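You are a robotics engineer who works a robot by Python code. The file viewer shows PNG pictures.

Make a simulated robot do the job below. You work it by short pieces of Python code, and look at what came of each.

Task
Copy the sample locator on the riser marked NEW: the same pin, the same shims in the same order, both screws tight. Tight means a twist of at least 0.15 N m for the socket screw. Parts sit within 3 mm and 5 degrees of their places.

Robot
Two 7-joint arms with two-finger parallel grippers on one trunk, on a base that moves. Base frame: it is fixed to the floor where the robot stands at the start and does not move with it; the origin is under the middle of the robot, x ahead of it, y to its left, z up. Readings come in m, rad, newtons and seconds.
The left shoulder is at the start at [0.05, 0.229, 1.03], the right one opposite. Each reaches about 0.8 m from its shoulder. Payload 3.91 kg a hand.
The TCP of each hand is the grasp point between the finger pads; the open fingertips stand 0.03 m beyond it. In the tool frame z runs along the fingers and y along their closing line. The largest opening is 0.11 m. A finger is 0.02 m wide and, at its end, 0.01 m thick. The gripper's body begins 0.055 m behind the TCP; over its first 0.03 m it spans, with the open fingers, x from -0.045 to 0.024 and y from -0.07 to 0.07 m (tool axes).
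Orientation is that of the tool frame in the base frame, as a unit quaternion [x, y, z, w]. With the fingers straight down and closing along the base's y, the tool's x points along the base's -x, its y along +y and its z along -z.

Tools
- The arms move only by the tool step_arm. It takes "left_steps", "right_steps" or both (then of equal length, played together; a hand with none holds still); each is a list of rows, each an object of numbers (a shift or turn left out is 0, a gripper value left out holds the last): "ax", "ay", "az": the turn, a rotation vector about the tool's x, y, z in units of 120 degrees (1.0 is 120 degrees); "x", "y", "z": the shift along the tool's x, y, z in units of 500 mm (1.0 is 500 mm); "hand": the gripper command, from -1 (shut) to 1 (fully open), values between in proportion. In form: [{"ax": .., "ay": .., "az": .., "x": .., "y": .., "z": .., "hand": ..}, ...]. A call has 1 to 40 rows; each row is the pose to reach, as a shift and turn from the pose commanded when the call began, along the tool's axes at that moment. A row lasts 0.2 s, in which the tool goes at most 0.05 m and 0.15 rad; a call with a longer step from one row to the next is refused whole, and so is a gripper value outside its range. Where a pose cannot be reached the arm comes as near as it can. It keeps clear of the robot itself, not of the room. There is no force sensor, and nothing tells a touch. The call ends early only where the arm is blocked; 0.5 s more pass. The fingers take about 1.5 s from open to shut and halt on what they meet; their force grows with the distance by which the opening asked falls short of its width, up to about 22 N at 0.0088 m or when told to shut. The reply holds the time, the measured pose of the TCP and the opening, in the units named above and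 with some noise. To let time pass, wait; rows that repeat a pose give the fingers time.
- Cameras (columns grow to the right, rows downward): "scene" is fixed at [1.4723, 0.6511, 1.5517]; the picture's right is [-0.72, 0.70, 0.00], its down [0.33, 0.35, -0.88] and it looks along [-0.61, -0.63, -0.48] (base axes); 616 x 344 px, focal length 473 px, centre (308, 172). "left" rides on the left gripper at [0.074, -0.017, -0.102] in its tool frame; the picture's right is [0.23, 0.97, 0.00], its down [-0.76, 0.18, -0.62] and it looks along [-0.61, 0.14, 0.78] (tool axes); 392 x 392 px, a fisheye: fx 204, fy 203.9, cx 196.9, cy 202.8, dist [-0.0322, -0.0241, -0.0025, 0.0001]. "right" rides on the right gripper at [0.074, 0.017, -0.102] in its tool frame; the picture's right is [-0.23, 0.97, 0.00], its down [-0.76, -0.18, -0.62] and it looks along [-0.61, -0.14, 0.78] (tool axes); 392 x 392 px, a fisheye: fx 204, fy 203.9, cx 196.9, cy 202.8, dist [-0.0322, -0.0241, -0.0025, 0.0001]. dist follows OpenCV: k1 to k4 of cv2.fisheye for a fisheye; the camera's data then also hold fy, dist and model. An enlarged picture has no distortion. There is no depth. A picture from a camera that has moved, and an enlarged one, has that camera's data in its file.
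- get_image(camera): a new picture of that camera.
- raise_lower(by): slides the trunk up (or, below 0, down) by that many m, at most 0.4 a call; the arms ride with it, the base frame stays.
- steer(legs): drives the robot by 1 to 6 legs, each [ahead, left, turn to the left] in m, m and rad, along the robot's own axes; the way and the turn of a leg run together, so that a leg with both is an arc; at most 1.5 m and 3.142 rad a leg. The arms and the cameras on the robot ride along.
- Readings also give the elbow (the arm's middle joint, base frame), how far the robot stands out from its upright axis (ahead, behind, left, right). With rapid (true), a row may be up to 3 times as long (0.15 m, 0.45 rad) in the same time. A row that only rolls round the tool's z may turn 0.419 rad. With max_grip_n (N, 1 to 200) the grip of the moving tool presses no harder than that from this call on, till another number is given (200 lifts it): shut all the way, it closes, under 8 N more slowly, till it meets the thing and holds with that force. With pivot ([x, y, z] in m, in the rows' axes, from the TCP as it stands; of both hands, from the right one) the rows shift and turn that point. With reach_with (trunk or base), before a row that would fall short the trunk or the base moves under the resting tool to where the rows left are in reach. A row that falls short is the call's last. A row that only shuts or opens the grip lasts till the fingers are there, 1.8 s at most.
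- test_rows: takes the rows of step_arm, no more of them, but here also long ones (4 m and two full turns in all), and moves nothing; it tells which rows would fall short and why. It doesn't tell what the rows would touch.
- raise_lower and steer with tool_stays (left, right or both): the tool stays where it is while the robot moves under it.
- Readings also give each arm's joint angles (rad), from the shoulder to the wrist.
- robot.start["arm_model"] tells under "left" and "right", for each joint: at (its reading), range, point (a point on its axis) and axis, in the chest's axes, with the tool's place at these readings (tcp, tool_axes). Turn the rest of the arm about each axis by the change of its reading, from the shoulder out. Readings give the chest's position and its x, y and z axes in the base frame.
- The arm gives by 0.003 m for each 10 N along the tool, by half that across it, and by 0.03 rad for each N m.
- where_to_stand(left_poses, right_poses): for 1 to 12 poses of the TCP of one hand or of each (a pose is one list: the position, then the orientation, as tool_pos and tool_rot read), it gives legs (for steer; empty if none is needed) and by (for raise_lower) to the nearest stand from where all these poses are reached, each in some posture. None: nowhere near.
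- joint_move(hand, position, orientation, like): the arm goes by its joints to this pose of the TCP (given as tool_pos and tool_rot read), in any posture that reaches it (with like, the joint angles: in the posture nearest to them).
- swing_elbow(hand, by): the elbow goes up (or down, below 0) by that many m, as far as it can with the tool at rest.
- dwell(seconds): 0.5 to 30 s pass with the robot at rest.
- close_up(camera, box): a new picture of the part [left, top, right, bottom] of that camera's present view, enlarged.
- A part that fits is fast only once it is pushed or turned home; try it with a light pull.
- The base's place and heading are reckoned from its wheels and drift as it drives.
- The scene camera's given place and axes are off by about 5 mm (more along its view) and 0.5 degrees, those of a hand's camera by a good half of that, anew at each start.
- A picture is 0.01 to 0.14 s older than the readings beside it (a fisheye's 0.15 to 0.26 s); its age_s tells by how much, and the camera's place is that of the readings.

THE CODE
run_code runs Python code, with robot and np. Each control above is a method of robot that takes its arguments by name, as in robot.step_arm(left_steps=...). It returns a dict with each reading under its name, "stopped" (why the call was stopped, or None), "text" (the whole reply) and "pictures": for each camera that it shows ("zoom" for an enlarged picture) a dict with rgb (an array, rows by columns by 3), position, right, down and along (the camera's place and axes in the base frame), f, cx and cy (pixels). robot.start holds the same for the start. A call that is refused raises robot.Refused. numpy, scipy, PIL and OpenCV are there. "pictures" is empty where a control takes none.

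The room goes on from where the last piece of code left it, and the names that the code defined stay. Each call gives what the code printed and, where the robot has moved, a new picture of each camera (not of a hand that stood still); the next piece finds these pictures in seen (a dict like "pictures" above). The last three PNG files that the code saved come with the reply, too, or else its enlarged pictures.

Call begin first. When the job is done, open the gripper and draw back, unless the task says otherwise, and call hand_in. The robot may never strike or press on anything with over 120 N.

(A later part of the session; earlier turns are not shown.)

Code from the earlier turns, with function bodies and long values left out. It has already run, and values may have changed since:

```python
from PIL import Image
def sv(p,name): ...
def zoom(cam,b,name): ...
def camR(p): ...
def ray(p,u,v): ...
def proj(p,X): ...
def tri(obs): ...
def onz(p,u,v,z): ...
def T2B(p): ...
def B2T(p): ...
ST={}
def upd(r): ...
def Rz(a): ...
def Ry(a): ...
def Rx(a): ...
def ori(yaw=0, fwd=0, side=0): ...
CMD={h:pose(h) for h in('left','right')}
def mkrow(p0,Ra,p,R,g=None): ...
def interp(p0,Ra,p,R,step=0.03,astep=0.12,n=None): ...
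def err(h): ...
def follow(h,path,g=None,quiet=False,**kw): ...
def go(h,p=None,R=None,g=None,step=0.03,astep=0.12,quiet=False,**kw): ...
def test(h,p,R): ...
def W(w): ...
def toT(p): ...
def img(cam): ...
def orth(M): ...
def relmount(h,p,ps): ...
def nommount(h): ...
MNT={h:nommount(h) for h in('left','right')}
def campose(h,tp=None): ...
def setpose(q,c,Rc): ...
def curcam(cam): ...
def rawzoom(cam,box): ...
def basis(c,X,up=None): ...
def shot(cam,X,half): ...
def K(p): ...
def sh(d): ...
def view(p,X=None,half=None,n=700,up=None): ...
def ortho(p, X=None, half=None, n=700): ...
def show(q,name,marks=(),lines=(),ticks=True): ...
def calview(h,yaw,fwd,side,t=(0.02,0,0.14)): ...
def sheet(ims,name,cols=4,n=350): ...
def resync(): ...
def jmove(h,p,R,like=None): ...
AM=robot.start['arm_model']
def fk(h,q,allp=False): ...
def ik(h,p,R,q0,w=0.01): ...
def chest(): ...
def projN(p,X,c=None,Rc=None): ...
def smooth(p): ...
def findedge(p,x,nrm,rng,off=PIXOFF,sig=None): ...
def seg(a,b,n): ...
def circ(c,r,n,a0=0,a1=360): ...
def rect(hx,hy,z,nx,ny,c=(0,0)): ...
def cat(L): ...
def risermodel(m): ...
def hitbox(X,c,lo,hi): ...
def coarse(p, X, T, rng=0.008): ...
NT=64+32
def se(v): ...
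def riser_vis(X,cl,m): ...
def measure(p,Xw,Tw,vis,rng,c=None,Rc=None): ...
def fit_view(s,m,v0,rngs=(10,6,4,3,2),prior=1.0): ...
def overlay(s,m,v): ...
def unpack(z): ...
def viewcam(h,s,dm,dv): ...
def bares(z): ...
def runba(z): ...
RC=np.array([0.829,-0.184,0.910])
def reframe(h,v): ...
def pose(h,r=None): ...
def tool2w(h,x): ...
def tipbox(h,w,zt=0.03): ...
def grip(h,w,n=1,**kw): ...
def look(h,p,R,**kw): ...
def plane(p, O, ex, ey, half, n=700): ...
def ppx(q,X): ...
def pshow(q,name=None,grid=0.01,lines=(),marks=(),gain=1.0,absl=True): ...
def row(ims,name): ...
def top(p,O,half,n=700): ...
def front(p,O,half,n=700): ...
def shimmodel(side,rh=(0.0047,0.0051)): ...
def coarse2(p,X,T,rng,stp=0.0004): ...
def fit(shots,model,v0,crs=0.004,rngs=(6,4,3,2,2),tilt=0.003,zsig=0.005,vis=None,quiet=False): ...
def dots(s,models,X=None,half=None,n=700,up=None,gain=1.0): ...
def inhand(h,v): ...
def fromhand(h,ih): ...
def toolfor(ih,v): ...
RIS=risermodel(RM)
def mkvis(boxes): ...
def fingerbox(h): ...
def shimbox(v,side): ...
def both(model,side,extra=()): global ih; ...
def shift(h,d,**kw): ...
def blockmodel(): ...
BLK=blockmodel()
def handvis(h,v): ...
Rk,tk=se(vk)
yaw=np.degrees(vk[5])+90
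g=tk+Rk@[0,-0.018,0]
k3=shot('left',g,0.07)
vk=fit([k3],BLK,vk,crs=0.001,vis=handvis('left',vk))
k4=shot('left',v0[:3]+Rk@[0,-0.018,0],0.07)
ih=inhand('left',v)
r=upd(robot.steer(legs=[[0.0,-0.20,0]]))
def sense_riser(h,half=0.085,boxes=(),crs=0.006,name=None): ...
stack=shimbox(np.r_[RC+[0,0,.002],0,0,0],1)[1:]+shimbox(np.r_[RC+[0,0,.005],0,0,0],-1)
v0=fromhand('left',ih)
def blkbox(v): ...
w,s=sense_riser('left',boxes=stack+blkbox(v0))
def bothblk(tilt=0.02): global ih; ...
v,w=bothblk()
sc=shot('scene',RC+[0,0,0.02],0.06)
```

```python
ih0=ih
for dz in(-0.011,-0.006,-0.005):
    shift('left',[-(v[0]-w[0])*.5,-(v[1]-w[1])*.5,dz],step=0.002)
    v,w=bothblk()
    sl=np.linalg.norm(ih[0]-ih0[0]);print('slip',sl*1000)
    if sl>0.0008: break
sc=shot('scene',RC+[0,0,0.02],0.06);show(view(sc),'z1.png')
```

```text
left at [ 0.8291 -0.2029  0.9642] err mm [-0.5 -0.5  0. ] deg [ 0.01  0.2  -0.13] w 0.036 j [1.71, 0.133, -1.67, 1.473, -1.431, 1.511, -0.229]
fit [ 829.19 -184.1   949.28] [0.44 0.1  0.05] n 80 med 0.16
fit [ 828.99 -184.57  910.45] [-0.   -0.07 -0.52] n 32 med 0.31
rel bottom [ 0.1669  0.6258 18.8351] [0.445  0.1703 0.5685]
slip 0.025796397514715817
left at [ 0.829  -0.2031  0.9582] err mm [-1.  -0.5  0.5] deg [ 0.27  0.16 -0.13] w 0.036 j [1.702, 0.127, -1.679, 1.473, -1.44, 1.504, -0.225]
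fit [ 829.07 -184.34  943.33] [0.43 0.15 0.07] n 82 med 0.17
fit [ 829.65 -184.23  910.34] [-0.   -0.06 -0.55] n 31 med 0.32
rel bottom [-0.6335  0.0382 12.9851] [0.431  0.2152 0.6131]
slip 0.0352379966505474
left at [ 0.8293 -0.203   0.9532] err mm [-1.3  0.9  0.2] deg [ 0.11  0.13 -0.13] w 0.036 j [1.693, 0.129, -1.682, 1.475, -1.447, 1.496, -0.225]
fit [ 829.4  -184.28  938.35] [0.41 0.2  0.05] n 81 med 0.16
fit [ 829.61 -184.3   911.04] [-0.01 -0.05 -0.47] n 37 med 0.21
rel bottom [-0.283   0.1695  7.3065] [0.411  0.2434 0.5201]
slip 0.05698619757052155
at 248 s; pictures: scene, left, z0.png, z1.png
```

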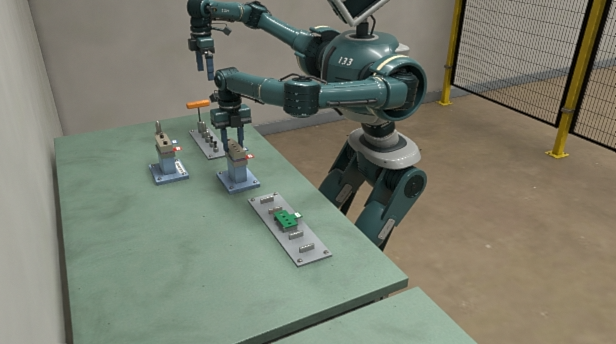

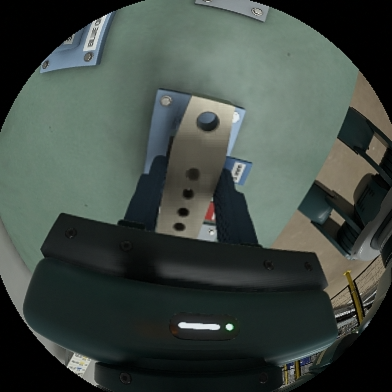

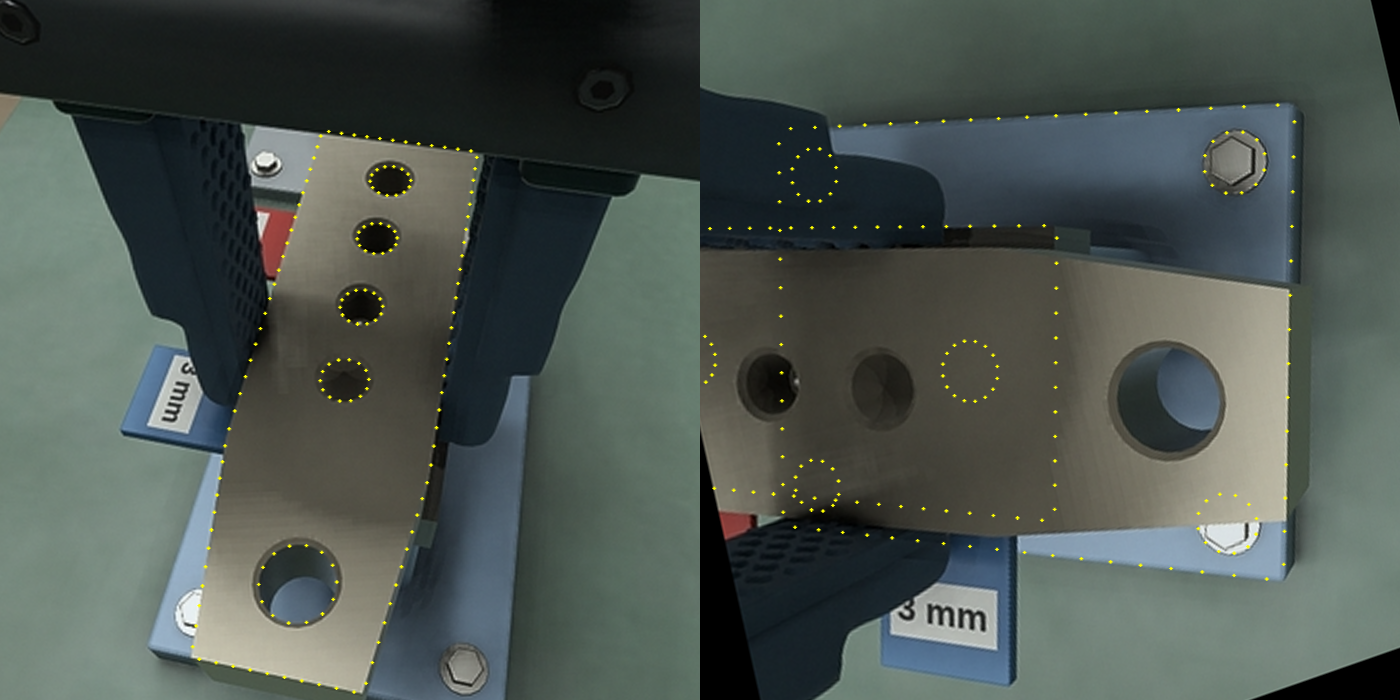

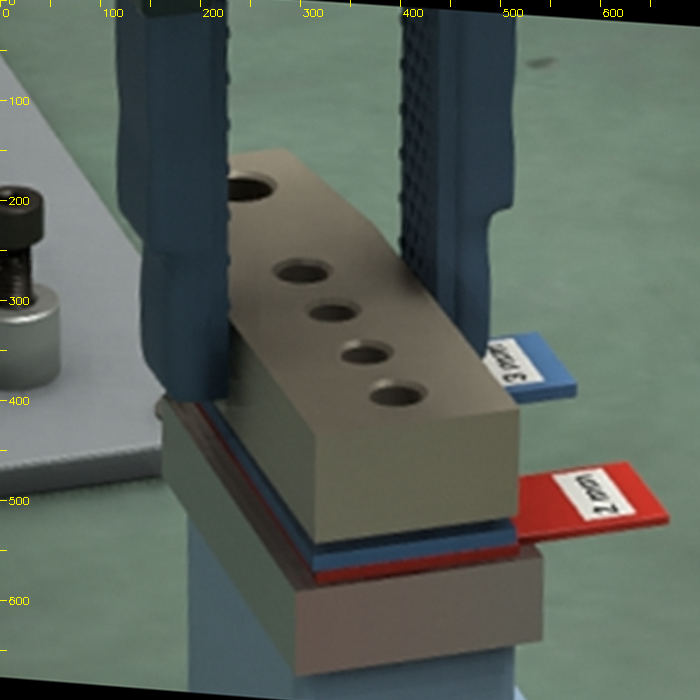

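```python
shift('left',[0,0,-0.0042],step=0.0015)
v,w=bothblk()
sc1=shot('scene',RC+[0,0,0.02],0.06)
grip('left',0.06)
shift('left',[0,0,0.05],step=0.01)
s=shot('left',RC+[0,-0.02,0.02],0.07);vK=fit([s],BLK,np.r_[RC+[0,0,.025],0,0,0],crs=0.001,tilt=0.02,vis=handvis('left',np.r_[RC+[0,0,.025],0,0,0]))
sc=shot('scene',RC+[0,0,0.02],0.06);row([dots(sc1,[]),dots(sc,[])],'z1.png');Image.fromarray(dots(s,[(BLK,vK)])).save('z2.png')
```

```text
left at [ 0.8293 -0.203   0.949 ] err mm [-1.9  0.5  3. ] deg [ 0.01  0.2  -0.13] w 0.036 j [1.688, 0.131, -1.684, 1.475, -1.45, 1.491, -0.227]
fit [ 829.37 -184.27  934.13] [0.38 0.22 0.1 ] n 82 med 0.17
fit [ 829.67 -184.18  909.47] [ 0.01 -0.06 -0.35] n 38 med 0.2
rel bottom [-0.3724  0.0439  4.6638] [0.3729 0.2798 0.4427]
left width 0.06
left at [ 0.8293 -0.203   0.999 ] err mm [-1.5 -0.1  1.2] deg [-0.15  0.18  0.03] w 0.06 j [1.761, 0.131, -1.625, 1.456, -1.384, 1.569, -0.239]
fit [ 829.66 -184.34  935.61] [-0.21  0.12  0.14] n 146 med 0.1
at 252 s; pictures: scene, left, z0.png, z1.png, z2.png
```

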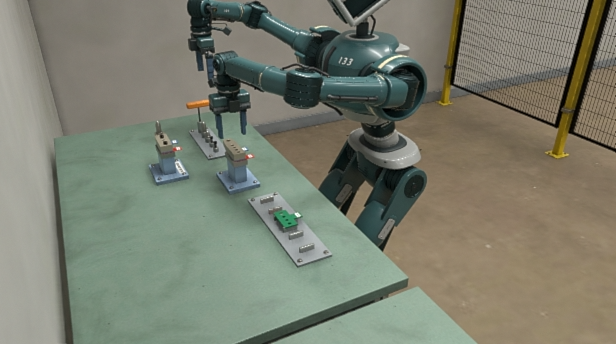

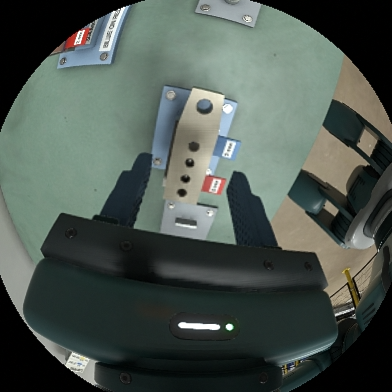

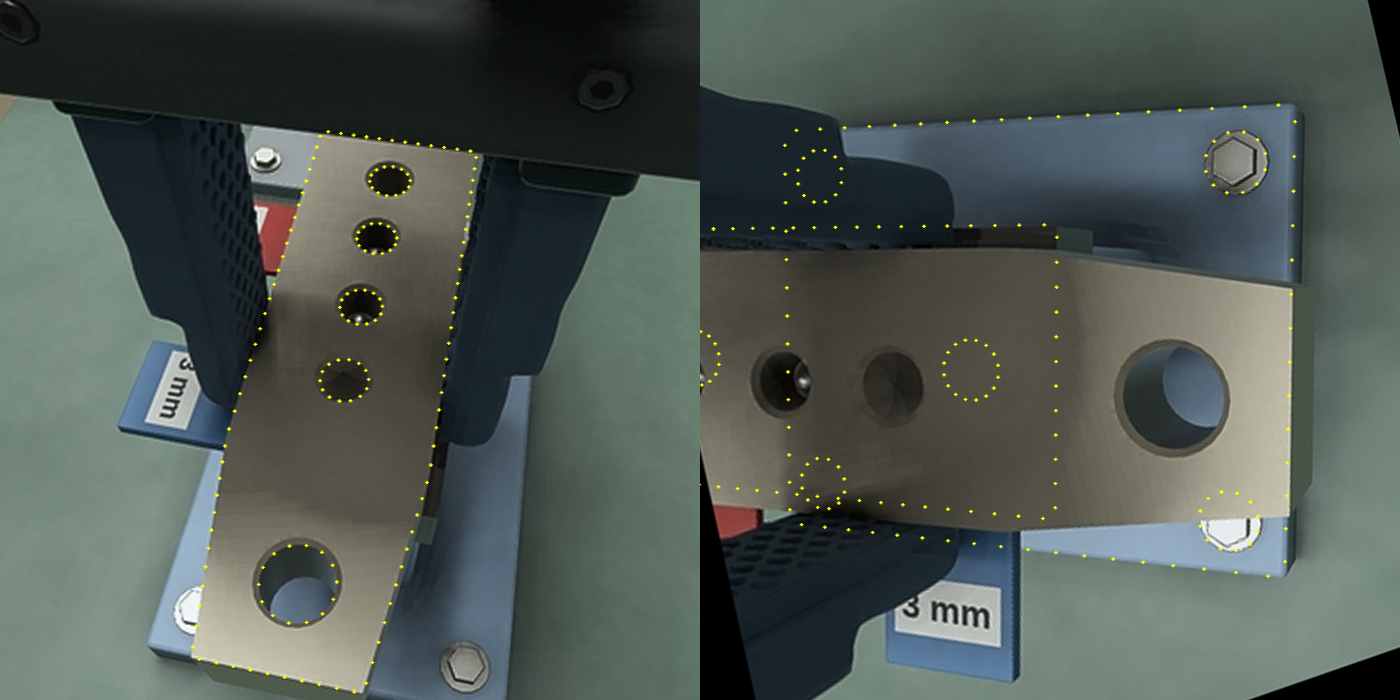

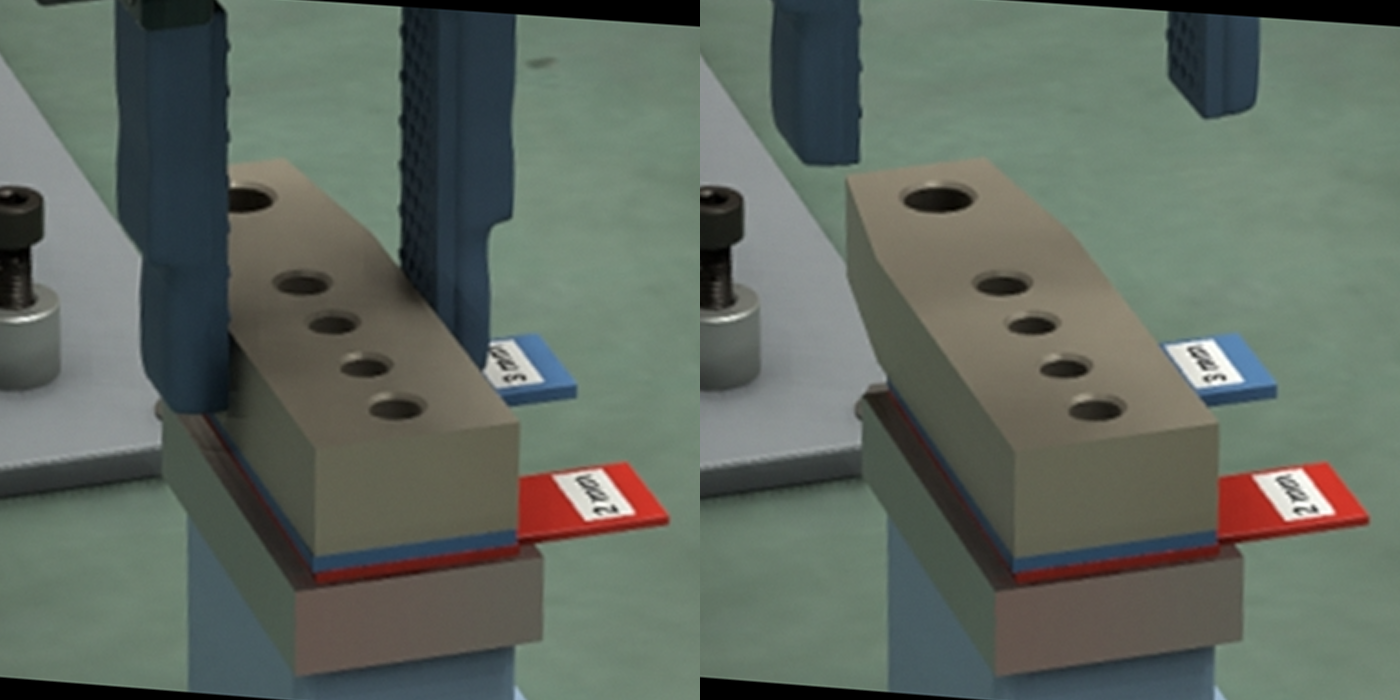

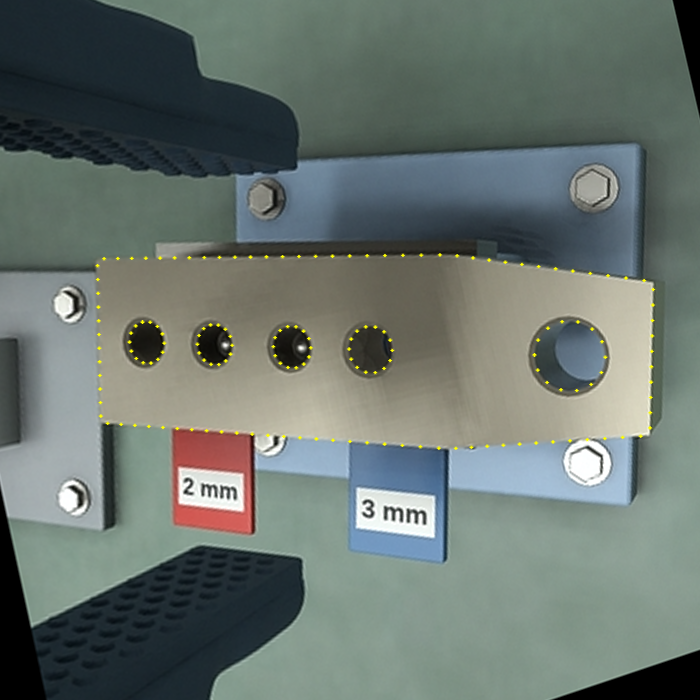

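```python
go('left',[0.80,0.03,1.04],ori(90))
grip('left',0.11)
go('left',[0.80,0.03,1.04],ori(0),astep=0.14)
for yw,fw in[(-90,55),(-80,55),(-70,55),(-90,45),(-60,50)]:
    R=ori(yw,fw);d=Rz(yw)@[1,0,0]
    p=np.array([0.829,-0.184,0.99])-d*0.19
    print(yw,fw,p,ik('left',p,R,np.array(ST['left_joint angles'])),campose('left',(p,R))[0],test('left',p,R))
```

```text
left at [0.8  0.03 1.04] err mm [-0.9  1.1 -0.9] deg [-0.26 -0.06 -0.33] w 0.06 j [1.876, 0.853, -1.609, 1.915, -1.316, 1.688, -0.496]
left width 0.1102
left at [0.8  0.03 1.04] err mm [-1.5 -0.6 -0.3] deg [-0.07 -0.08 -0.29] w 0.1102 j [1.768, 0.85, -1.48, 1.916, -1.367, 1.754, -2.049]
-90 55 [0.829 0.006 0.99 ] (array([ 2.0993,  0.8444, -2.5656,  1.7227, -2.8623, -0.833 , -2.0362]), np.float64(0.4863232594542299)) [0.8138 0.1354 0.9873] left hand would fall short: row 7, 8, 9, 10, 11, 12 (row 7: joint 7 at its end (1 is at the shoulder); short by 0.003 m and 0.07 rad; another posture of the arm reaches the last pose; with reach_with the robot looks for a place from which the rows are in reach)
-80 55 [0.796  0.0031 0.99  ] (array([ 2.2714,  1.0755, -2.5656,  2.3101, -1.8708,  0.1241, -3.002 ]), np.float64(0.7171764545145373)) [0.7586 0.128  0.9873] left hand would fall short: row 8, 9, 10, 11 (row 8: joint 7 at its end (1 is at the shoulder); short by 0.006 m and 0.157 rad; another posture of the arm reaches the last pose; with reach_with the robot looks for a place from which the rows are in reach)
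-70 55 [ 0.764  -0.0055  0.99  ] (array([ 2.3283,  1.187 , -2.5656,  2.406 , -1.7934,  0.2414, -3.002 ]), np.float64(0.381248660580293)) [0.7055 0.111  0.9873] left hand would fall short: row 9, 10, 11 (row 9: joint 7 at its end (1 is at the shoulder); short by 0.003 m and 0.105 rad; another posture of the arm reaches the last pose; with reach_with the robot looks for a place from which the rows are in reach)
-90 45 [0.829 0.006 0.99 ] (array([ 2.2944,  0.8972, -2.5656,  2.2314, -1.8791,  0.1894, -3.002 ]), np.float64(1.0160615832268303)) [0.8138 0.1339 1.0098] left hand would fall short: row 8, 9, 10, 11, 12 (row 8: joint 7 at its end (1 is at the shoulder); short by 0.007 m and 0.192 rad; another posture of the arm reaches the last pose; with reach_with the robot looks for a place from which the rows are in reach)
-60 50 [ 0.734  -0.0195  0.99  ] (array([ 2.4179,  1.2509, -2.5656,  2.4826, -1.6717,  0.4082, -3.002 ]), np.float64(0.0063717543496606315)) [0.6563 0.0848 0.9986] every row is in reach
at 258 s; pictures: scene, left
```

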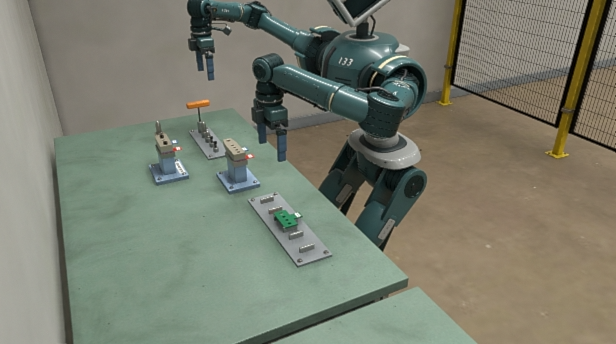

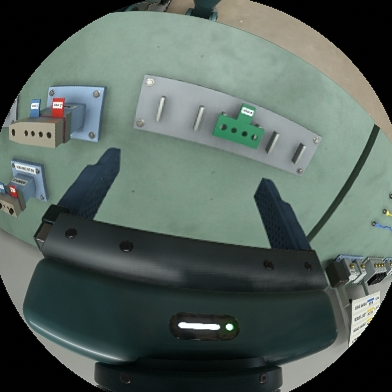

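```python
def aim(az,el,roll):
    # fingers along azimuth az, el degrees below horizontal; roll 0 = camera on top, 90 = camera on the right
    z=Rz(az)@Ry(el)@[1,0,0];x=Rz(az)@Ry(el)@[0,0,1];R=np.c_[x,np.cross(z,x),z];return R@Rz(roll)
cam=np.array([0.829,0.06,0.995]);tg=np.array([0.829,-0.184,0.95]);q0=np.array(ST['left_joint angles']);rg=np.array(AM['left']['range'])
out=[]
for az in(-90,-70,-50):
  for el in(10,25,40):
    for roll in(0,45,90,135,180):
        R=aim(az,el,roll);p=cam-R@MNT['left'][0]
        d=R.T@(tg-cam);d/=np.linalg.norm(d);off=np.degrees(np.arccos(d@MNT['left'][1][:,2]));ax=np.degrees(np.arctan2(-d[0],d[2]))
        q,e=ik('left',p,R,q0)
        mar=np.minimum(q-rg[:,0],rg[:,1]-q).min()
        if e<0.01 and off<55 and ax<32: print(az,el,roll,p.round(3),'off',round(off),'ax',round(ax),q.round(2),round(mar,2))
```

```text
-90 10 0 [ 0.814 -0.03   0.902] off 38 ax 0 [ 0.96  1.02 -1.38  1.66 -0.33  0.89 -1.82] 0.85
-90 10 45 [ 0.872 -0.032  0.913] off 38 ax 0 [ 0.86  0.84 -1.08  1.43 -0.57  1.06 -2.41] 0.6
-90 10 90 [ 0.905 -0.04   0.962] off 38 ax 0 [ 0.88  0.72 -0.87  1.35 -0.75  1.16 -2.99] 0.01
-90 10 180 [ 0.844 -0.056  1.052] off 39 ax 0 [ 1.99  0.9  -2.28  1.75 -2.82 -0.85 -1.96] 0.05
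-90 25 0 [ 0.814 -0.002  0.882] off 53 ax -15 [ 1.12  1.08 -1.51  1.7  -0.58  0.86 -1.61] 0.81
-90 25 45 [ 0.872 -0.007  0.892] off 51 ax -10 [ 1.01  0.91 -1.24  1.47 -0.73  1.03 -2.28] 0.72
-90 25 90 [ 0.905 -0.028  0.937] off 44 ax 0 [ 1.03  0.79 -1.06  1.38 -0.88  1.14 -2.89] 0.11
-90 25 180 [ 0.844 -0.067  1.02 ] off 25 ax 15 [ 2.19  0.72 -2.54  1.77 -2.79 -0.76 -1.95] 0.02
-90 40 90 [ 0.905 -0.01   0.916] off 53 ax 0 [ 1.17  0.82 -1.23  1.42 -1.05  1.15 -2.77] 0.23
-70 10 0 [ 0.845 -0.029  0.902] off 37 ax 1 [ 0.78  1.06 -1.21  1.8  -0.35  0.49 -1.76] 0.71
-70 10 45 [ 0.901 -0.011  0.913] off 50 ax -13 [ 0.72  0.92 -0.96  1.58 -0.63  0.69 -2.31] 0.7
-70 10 180 [ 0.883 -0.044  1.052] off 48 ax -1 [ 2.01  0.97 -2.28  1.86 -2.61 -0.49 -2.08] 0.25
-70 25 0 [ 0.836 -0.004  0.882] off 51 ax -14 [ 1.11  1.15 -1.55  1.86 -0.64  0.45 -1.42] 0.65
-70 25 180 [ 0.887 -0.054  1.02 ] off 37 ax 14 [ 2.22  0.75 -2.57  1.84 -2.57 -0.44 -2.  ] 0.0
-70 40 135 [ 0.927 -0.019  0.961] off 52 ax 6 [ 0.9   0.73 -0.72  1.61 -1.56  1.2  -3.  ] 0.0
-50 10 0 [ 0.875 -0.018  0.902] off 43 ax 4 [ 0.61  1.04 -1.04  1.92 -0.65  0.08 -1.47] 0.6
-50 25 0 [0.857 0.002 0.882] off 53 ax -11 [ 0.67  1.12 -1.07  1.99 -1.81  0.29 -0.24] 0.52
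at 258 s; pictures: none, as the robot has not moved
```

```python
grip('left',0.0)
R=aim(-85,10,0);cam=np.array([0.785,0.06,1.012]);p=cam-R@MNT['left'][0];print(p)
print(look('left',p+[0,0.03,0.09],R,astep=0.1))
print(ST['left_elbow'],B2T(ST['left_elbow']))
```

```text
left width 0.0
[ 0.7777 -0.0306  0.9186]
left at [ 0.7777 -0.0006  1.0086] err mm [-1.9  0.9 -1. ] deg [-0.04 -0.1   0.1 ] w 0.0 j [1.14, 1.328, -1.368, 2.009, -0.288, 0.778, -1.602]
True
[0.5985, 0.1892, 1.0927] [0.5169 0.3561 1.0927]
at 265 s; pictures: scene, left
```

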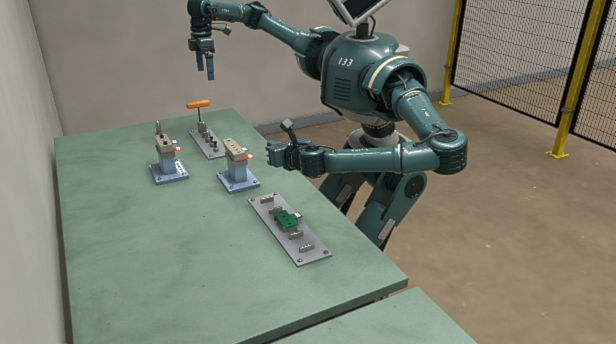

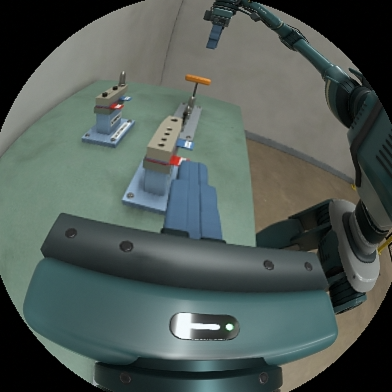

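```python
look('left',p+[0,0.01,0.04],R,step=0.015)
sc=shot('scene',[0.78,0.08,0.92],0.2);sv(sc,'z0.png')
print(B2T(ST['left_elbow']))
look('right',[0.84,-0.20,1.03],ori(0))
vK0=np.r_[RC+[0,0,.025],0,0,0]
w,s=sense_riser('right',boxes=stack+blkbox(vK0))
s1=shot('right',RC+[0,-0.02,0.02],0.07);vv=fit([s1],BLK,np.r_[w[:3]+[0,0,.025],w[3:]],crs=0.001,tilt=0.005)
row([dots(s,[(RIS,w)]),dots(s1,[(BLK,vv)])],'z1.png')
```

```text
left at [ 0.7777 -0.0206  0.9586] err mm [-1.4 -0.7 -0. ] deg [-0.04 -0.08 -0.12] w 0.0 j [1.096, 1.25, -1.463, 1.976, -0.26, 0.709, -1.749]
[0.5341 0.3515 1.0737]
right at [ 0.84 -0.2   1.03] err mm [ 1.2  2.6 -0.2] deg [ 0.19 -0.09 -0.03] w 0.1097 j [1.99, 0.297, -1.822, 1.55, -1.168, 1.464, -1.963]
fit [ 829.16 -184.75  910.74] [0.02 0.05 0.02] n 66 med 0.06
fit [ 829.37 -184.73  935.77] [-0.04  0.03  0.33] n 160 med 0.14
at 270 s; pictures: scene, right, left, z0.png, z1.png
```

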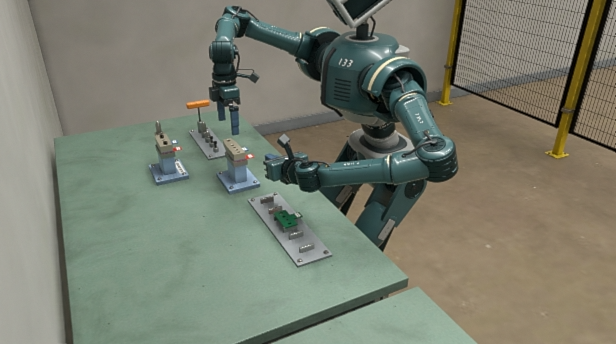

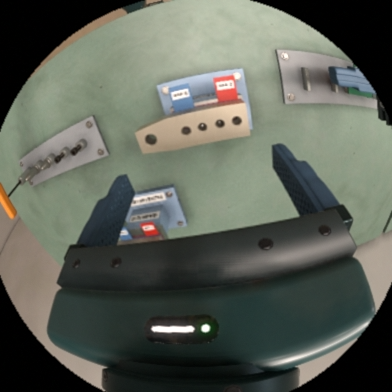

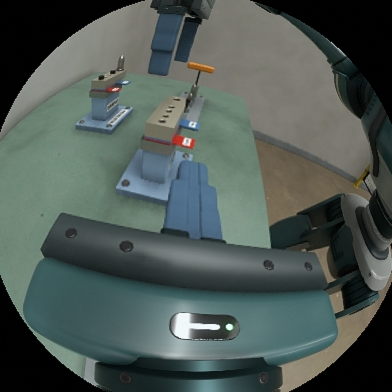

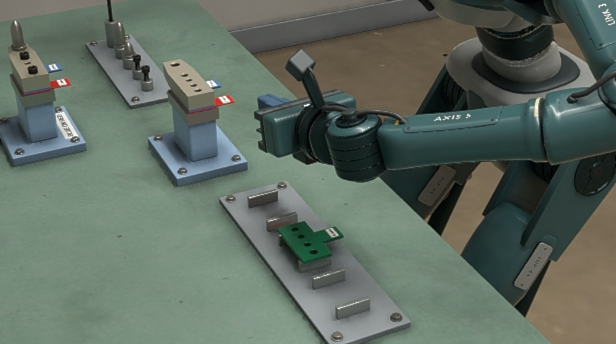

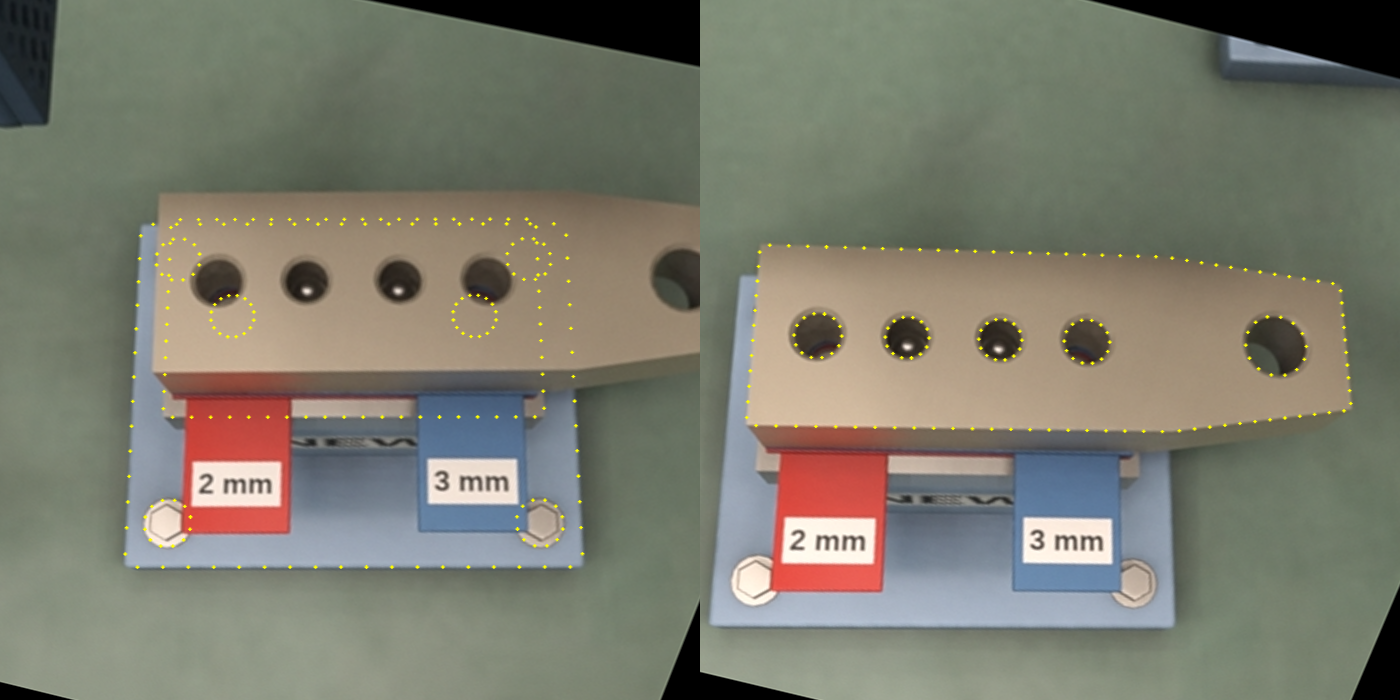

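```python
reframe('right',w)
vK=np.r_[RC+[0.0002,0,.025],0,0,np.radians(0.25)]
look('right',[0.829,-0.405,1.03],ori(0))
grip('right',0.03)
look('left',p+[0,0,0.012],R,step=0.01)
def boxedges(lo,hi,n=(8,12,5)):
    L=[]
    for ax in range(3):
        o=[i for i in range(3) if i!=ax]
        for a in(lo,hi):
            for b in(lo,hi):
                P=np.zeros(3);P[o[0]]=a[o[0]];P[o[1]]=b[o[1]];Q=P.copy();P[ax]=lo[ax];Q[ax]=hi[ax];L.append(seg(P,Q,n[ax]))
    return L
def asm():
    Xb,Tb=BLK;Xb=Xb@Rz(0.25).T+[0.0002,0,.025]
    L=[(Xb,Tb)]+boxedges((-.022,-.04,-.014),(.022,.04,0))+[seg((sx*.018,.038,.005),(sx*.018,.038,.025),6) for sx in(-1,1)]+[seg((-.018,.038,z),(.018,.038,z),8) for z in(.005,)]
    L+=[(RIS[0][NT:],RIS[1][NT:])]
    return cat(L)
ASM=asm()
def asmvis(X,cl):
    ok=~hitbox(X,cl,(-.0217,-.0397,-.0137),(.0217,.0397,-.0003))&~hitbox(X,cl,(-.0175,-.0775,0.0003),(.0175,.0375,.0238))&~hitbox(X,cl,(-.018,-.029,-.077),(.018,.029,-.01))
    ok&=~hitbox(X,cl,(-.047,-.036,-.001),(-.018,.036,.006))
    return ok
def regleft(crs=0.002):
    s=shot('left',RC+[0,0,-0.02],0.075)
    w=fit([s],ASM,np.r_[RC,0,0,0],crs=crs,rngs=(6,4,3,2,2),tilt=0.005,vis=asmvis);return w,s
w,s=regleft();Image.fromarray(dots(s,[(ASM,w)],n=900)).save('z0.png')
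look('right',[0.829,-0.405,0.92],ori(0),step=0.02)
s1=shot('right',[0.829,-0.405,0.86],0.03)
def ring(c,r,n=40): 
    t=np.linspace(0,2*np.pi,n);return np.array(c)+r*np.c_[np.cos(t),np.sin(t),0*t]
pshow(top(s1,[0.829,-0.405,0.865],0.025),'z1.png',lines=[ring([0.829,-0.4047,0.865],0.0065)],gain=1.6,grid=0.005)
```

```text
right at [ 0.829 -0.405  1.03 ] err mm [-0.9  1.7 -0.7] deg [ 0.16 -0.14  0.08] w 0.1097 j [2.051, 0.881, -1.892, 1.81, -1.267, 1.553, -2.269]
right width 0.03
left at [ 0.7777 -0.0306  0.9306] err mm [-0.4  0.5  1.6] deg [-0.13 -0.23  0.09] w 0.0 j [1.025, 1.199, -1.464, 1.937, -0.255, 0.686, -1.826]
fit [ 828.54 -183.81  910.3 ] [-0.25 -0.16 -0.39] n 263 med 0.23
right at [ 0.829 -0.405  0.92 ] err mm [ 1.6  0.7 -0.1] deg [ 0.05 -0.16 -0.05] w 0.03 j [1.869, 0.883, -2.0, 1.848, -1.44, 1.333, -2.234]
at 278 s; pictures: scene, right, left, z0.png, z1.png
```

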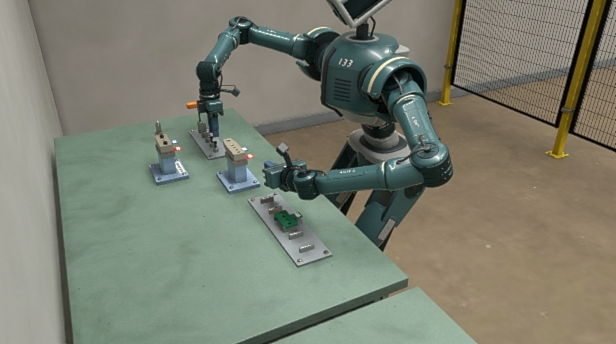

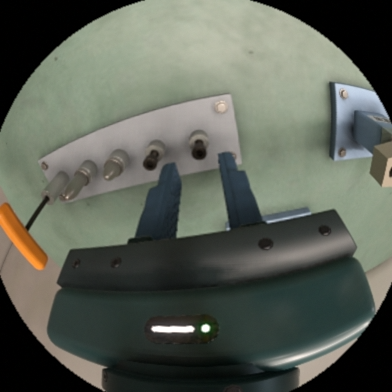

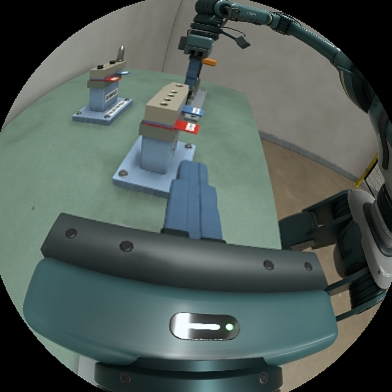

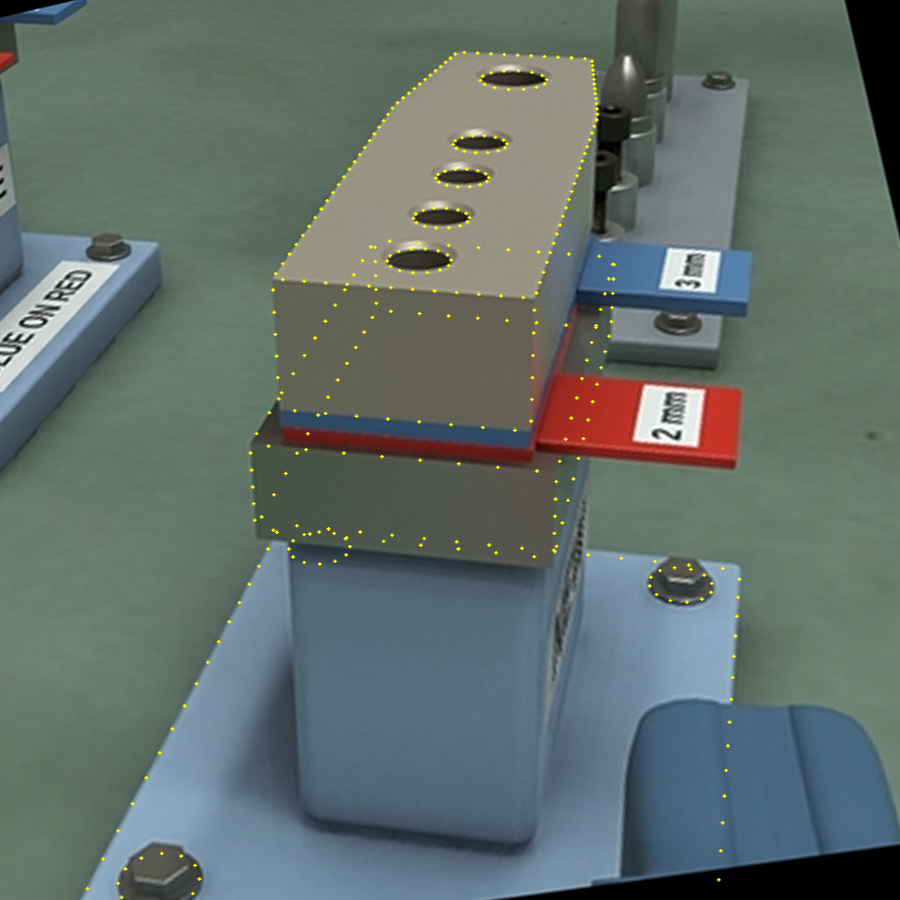

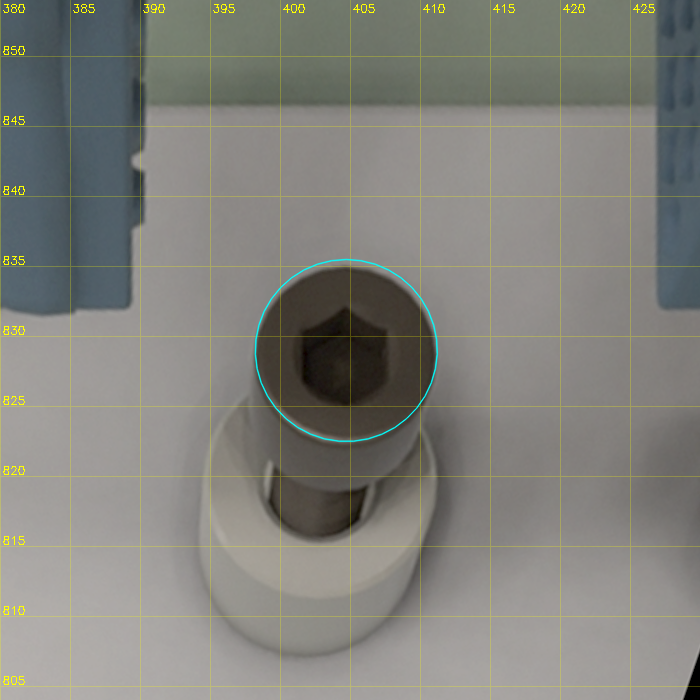

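```python
reframe('left',w)
look('right',[0.8287,-0.4047,0.8855],ori(0),step=0.007)
s1=shot('right',[0.829,-0.405,0.86],0.03)
grip('right',0.0,max_grip_n=200);upd(robot.dwell(seconds=0.5))
s2=shot('right',[0.829,-0.405,0.86],0.03)
shift('right',[0,0,0.03],step=0.004)
shift('right',[0,0,0.02],step=0.01)
s3=shot('right',tool2w('right',[0,0,0.035]),0.03)
row([pshow(top(s,[0.829,-0.405,z],0.025,500),lines=[ring([0.8287,-0.4047,z],0.0065)],gain=1.8,grid=0.005) for s,z in((s1,.865),(s2,.865),(s3,.915))],'z0.png')
s4=shot('left',tool2w('right',[0,0,0.035]),0.04);show(view(s4),'z1.png')
```

```text
right at [ 0.8287 -0.4047  0.8855] err mm [ 1.4  1.8 -0.3] deg [ 0.16 -0.14 -0.05] w 0.03 j [1.815, 0.864, -2.047, 1.836, -1.489, 1.251, -2.222]
right width 0.0117
right at [ 0.8287 -0.4047  0.9155] err mm [ 3.1 -0.3  1. ] deg [ 0.16 -0.14 -0.05] w 0.0117 j [1.868, 0.88, -2.012, 1.848, -1.445, 1.316, -2.232]
right at [ 0.8287 -0.4047  0.9355] err mm [ 1.4  0.7 -0.4] deg [ 0.16 -0.14 -0.05] w 0.0117 j [1.899, 0.887, -1.99, 1.852, -1.415, 1.361, -2.239]
at 285 s; pictures: scene, right, z0.png, z1.png
```

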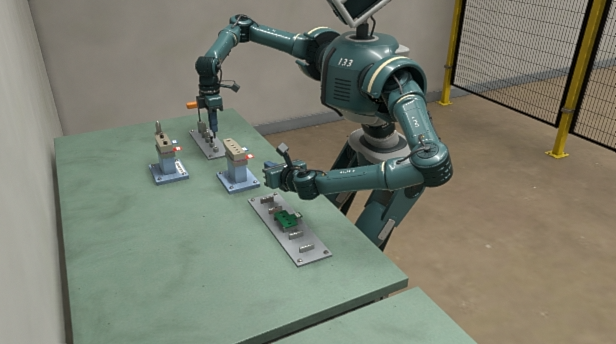

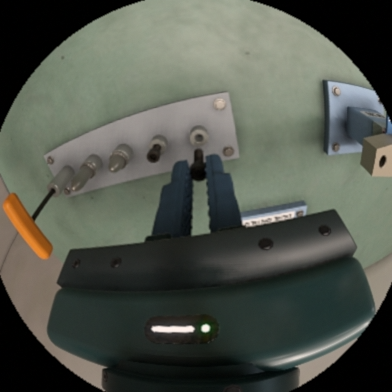

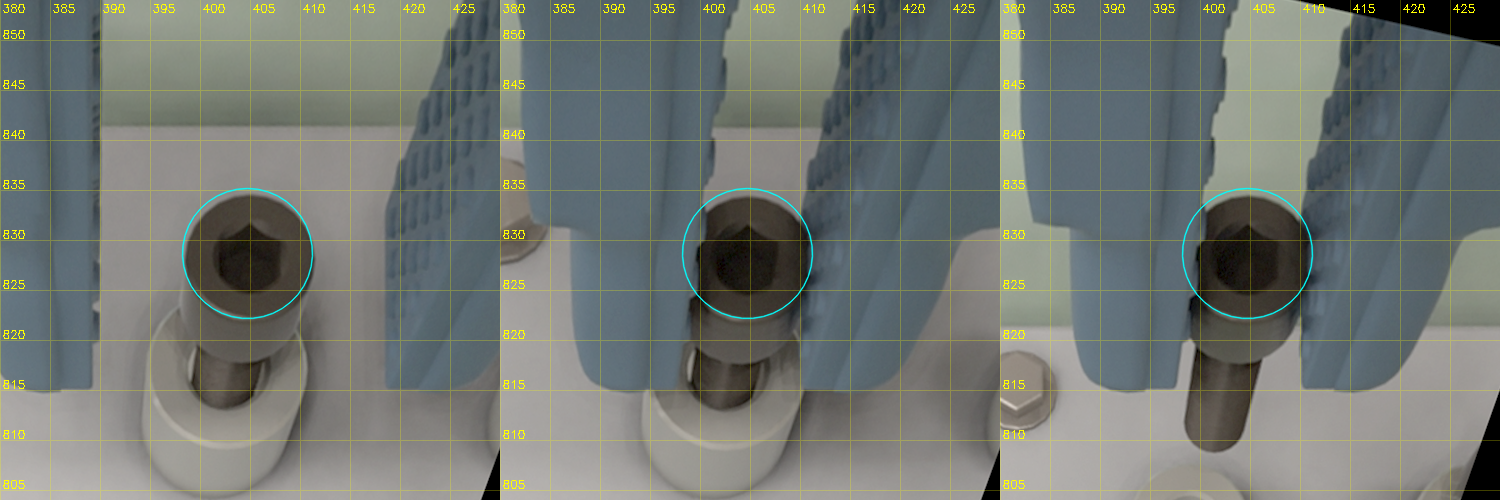

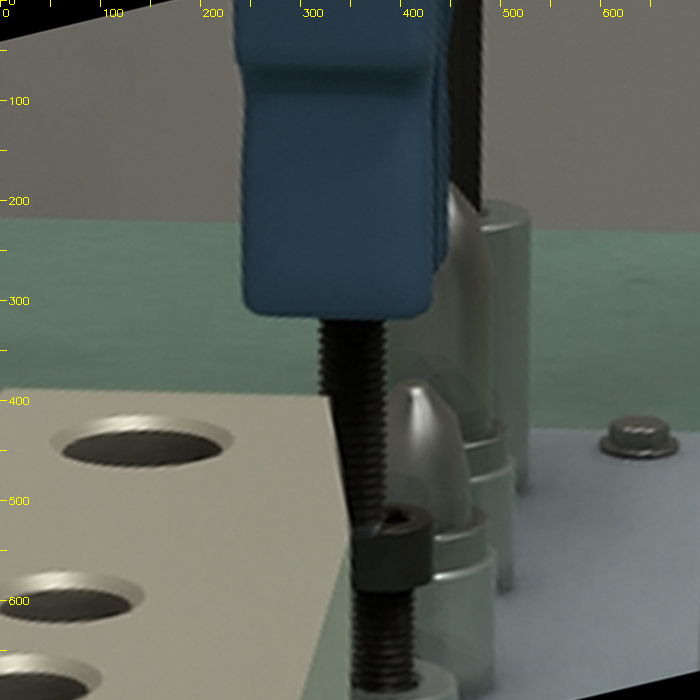

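```python
H1=np.array([0.8293,-0.210,0.935]);H2=np.array([0.8291,-0.158,0.935]);HP=np.array([0.8295,-0.248,0.935])
go('right',[0.8287,-0.4047,1.02],step=0.02)
go('right',[0.8295,-0.210,1.02],step=0.02)
look('right',[0.8295,-0.210,1.0],ori(0),step=0.008)
def side(p,O,half,n=700):
    c=p['position'];a=np.asarray(O)-c;a[2]=0;a/=np.linalg.norm(a);ex=np.cross(a,[0,0,1.])
    return plane(p,O,ex,[0,0,1],half,n)
def vline(P,z0,z1,d=(0,0,0)): return [np.array([P[0],P[1],z0])+d,np.array([P[0],P[1],z1])+d]
def sideimg(P,zc,half,r=0.004,gain=1.6,n=700,grid=0.005,cam='left'):
    O=np.array([P[0],P[1],zc]);s=shot(cam,O,half*1.1);q=side(s,O,half,n);e=q['ex']
    return pshow(q,lines=[vline(P,zc-half,zc+half,e*k*r) for k in(-1,1)],gain=gain,grid=grid),s
def blkright(crs=0.001,half=0.06,extra=()):
    s=shot('right',RC+[0,-0.015,0.025],half);hv=handvis('right',vK)
    def vis(X,cl):
        ok=hv(X,cl)
        for lo,hi in extra: ok&=~hitbox(X,cl,np.array(lo)-vK[:3],np.array(hi)-vK[:3])
        return ok
    v=fit([s],BLK,vK,crs=crs,tilt=0.002,zsig=0.002,vis=vis);return v,s
a,sL=sideimg(H1,0.955,0.028)
v,s=blkright()
s3=shot('right',[H1[0],H1[1],0.955],0.025)
b=pshow(front(s3,[H1[0],H1[1],0.95],0.028),lines=[vline(H1,.92,.98,(0,k*.004,0)) for k in(-1,1)]+[ring(H1+v[:3]-vK[:3],0.0054)],gain=1.6,grid=0.005)
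row([a,b],'z0.png');Image.fromarray(dots(s,[(BLK,v)])).save('z1.png')
```

```text
right at [ 0.8287 -0.4047  1.02  ] err mm [ 0.6  1.4 -0.7] deg [ 0.16 -0.14 -0.05] w 0.0117 j [2.039, 0.881, -1.908, 1.812, -1.281, 1.532, -2.271]
right at [ 0.8295 -0.21    1.02  ] err mm [1.3 2.  1.1] deg [ 0.16 -0.14 -0.05] w 0.0117 j [1.983, 0.346, -1.824, 1.627, -1.19, 1.449, -1.936]
right at [ 0.8295 -0.21    1.    ] err mm [ 1.6 -0.1 -0.1] deg [ 0.16 -0.14 -0.05] w 0.0117 j [1.962, 0.342, -1.859, 1.642, -1.211, 1.403, -1.929]
fit [ 828.74 -182.97  934.19] [-0.    0.    0.34] n 128 med 0.18
at 290 s; pictures: scene, right, z0.png, z1.png
```

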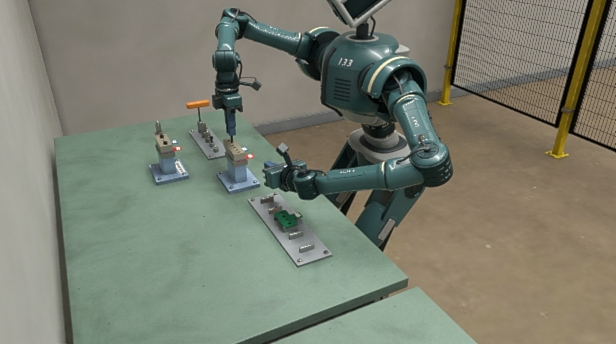

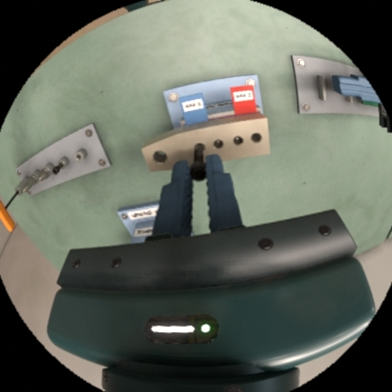

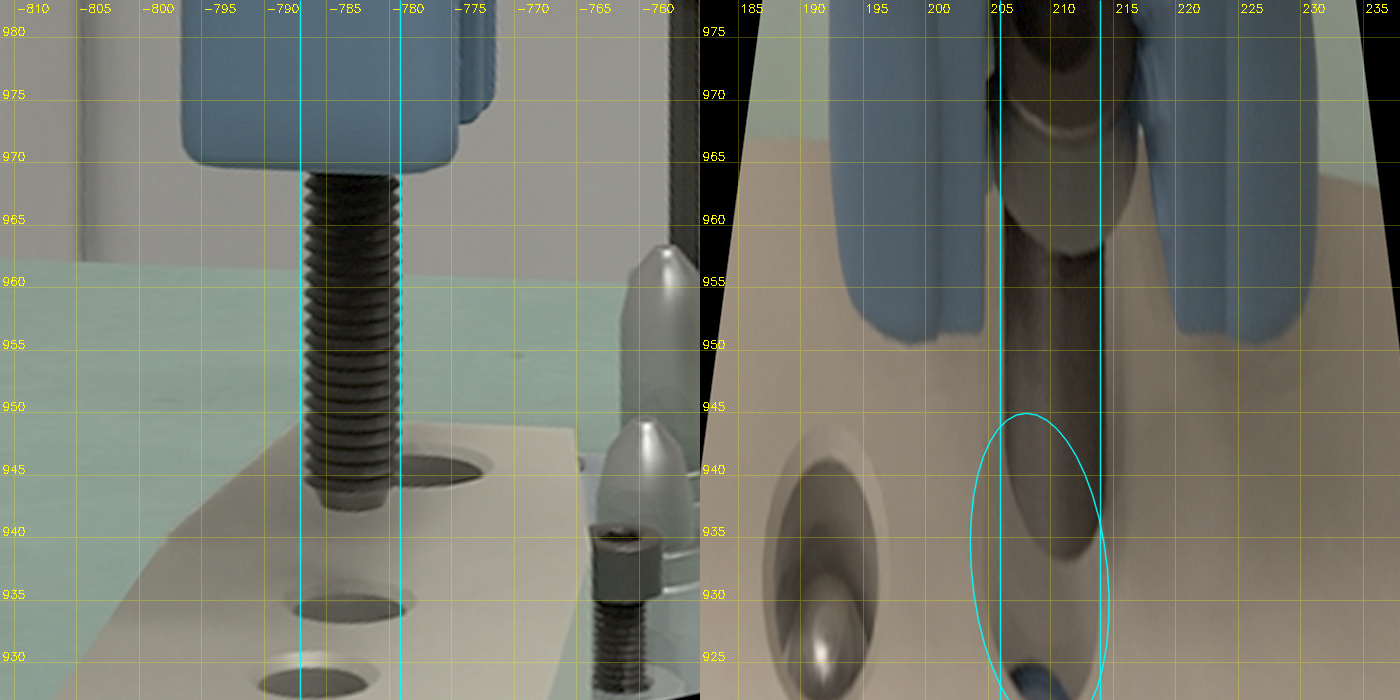

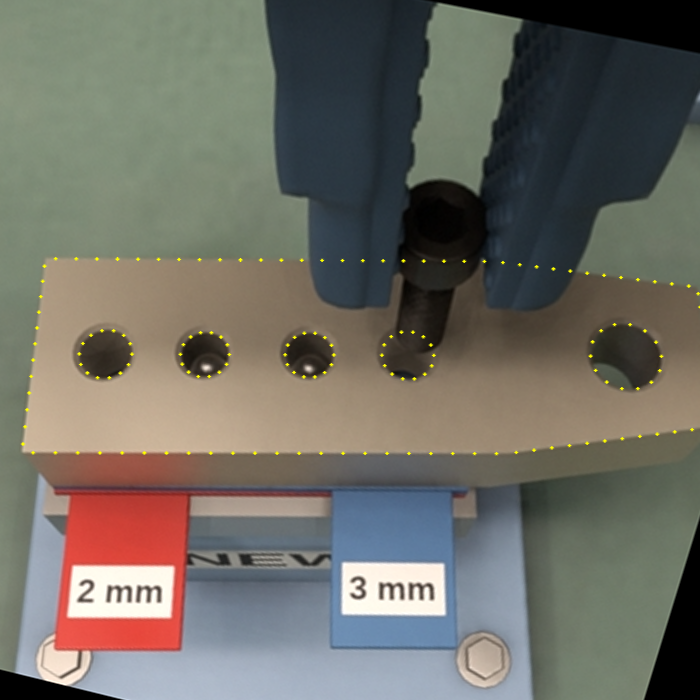

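```python
def twoview(Hh,zc=0.95,half=0.028,r=0.004,rh=0.0054,name='z0.png',extra=()):
    a,sL=sideimg(Hh,zc,half,r)
    v,s=blkright(extra=extra)
    s3=shot('right',[Hh[0],Hh[1],zc+0.003],half*.9);d=v[:3]-vK[:3];Hr=Hh+d
    b=pshow(front(s3,[Hr[0],Hr[1],zc-0.003],half),lines=[vline(Hr,.90,.99,(0,k*r,0)) for k in(-1,1)]+[ring(Hr,rh)],gain=1.6,grid=0.005)
    row([a,b],name);print('hole in hand frame',(Hr*1000).round(2),'tcp',(CMD['right'][0]*1000).round(2));return Hr
shift('right',[0,0.0012,-0.005],step=0.003)
Hr=twoview(H1)
```

```text
right at [ 0.8295 -0.2088  0.995 ] err mm [ 2.3  0.4 -0.4] deg [ 0.05 -0.16 -0.05] w 0.0117 j [1.951, 0.339, -1.864, 1.641, -1.22, 1.395, -1.925]
fit [ 828.39 -182.68  934.36] [-0.01  0.01  0.32] n 119 med 0.17
hole in hand frame [ 828.49 -208.68  934.36] tcp [ 829.5 -208.8  995. ]
at 291 s; pictures: scene, right, z0.png
```

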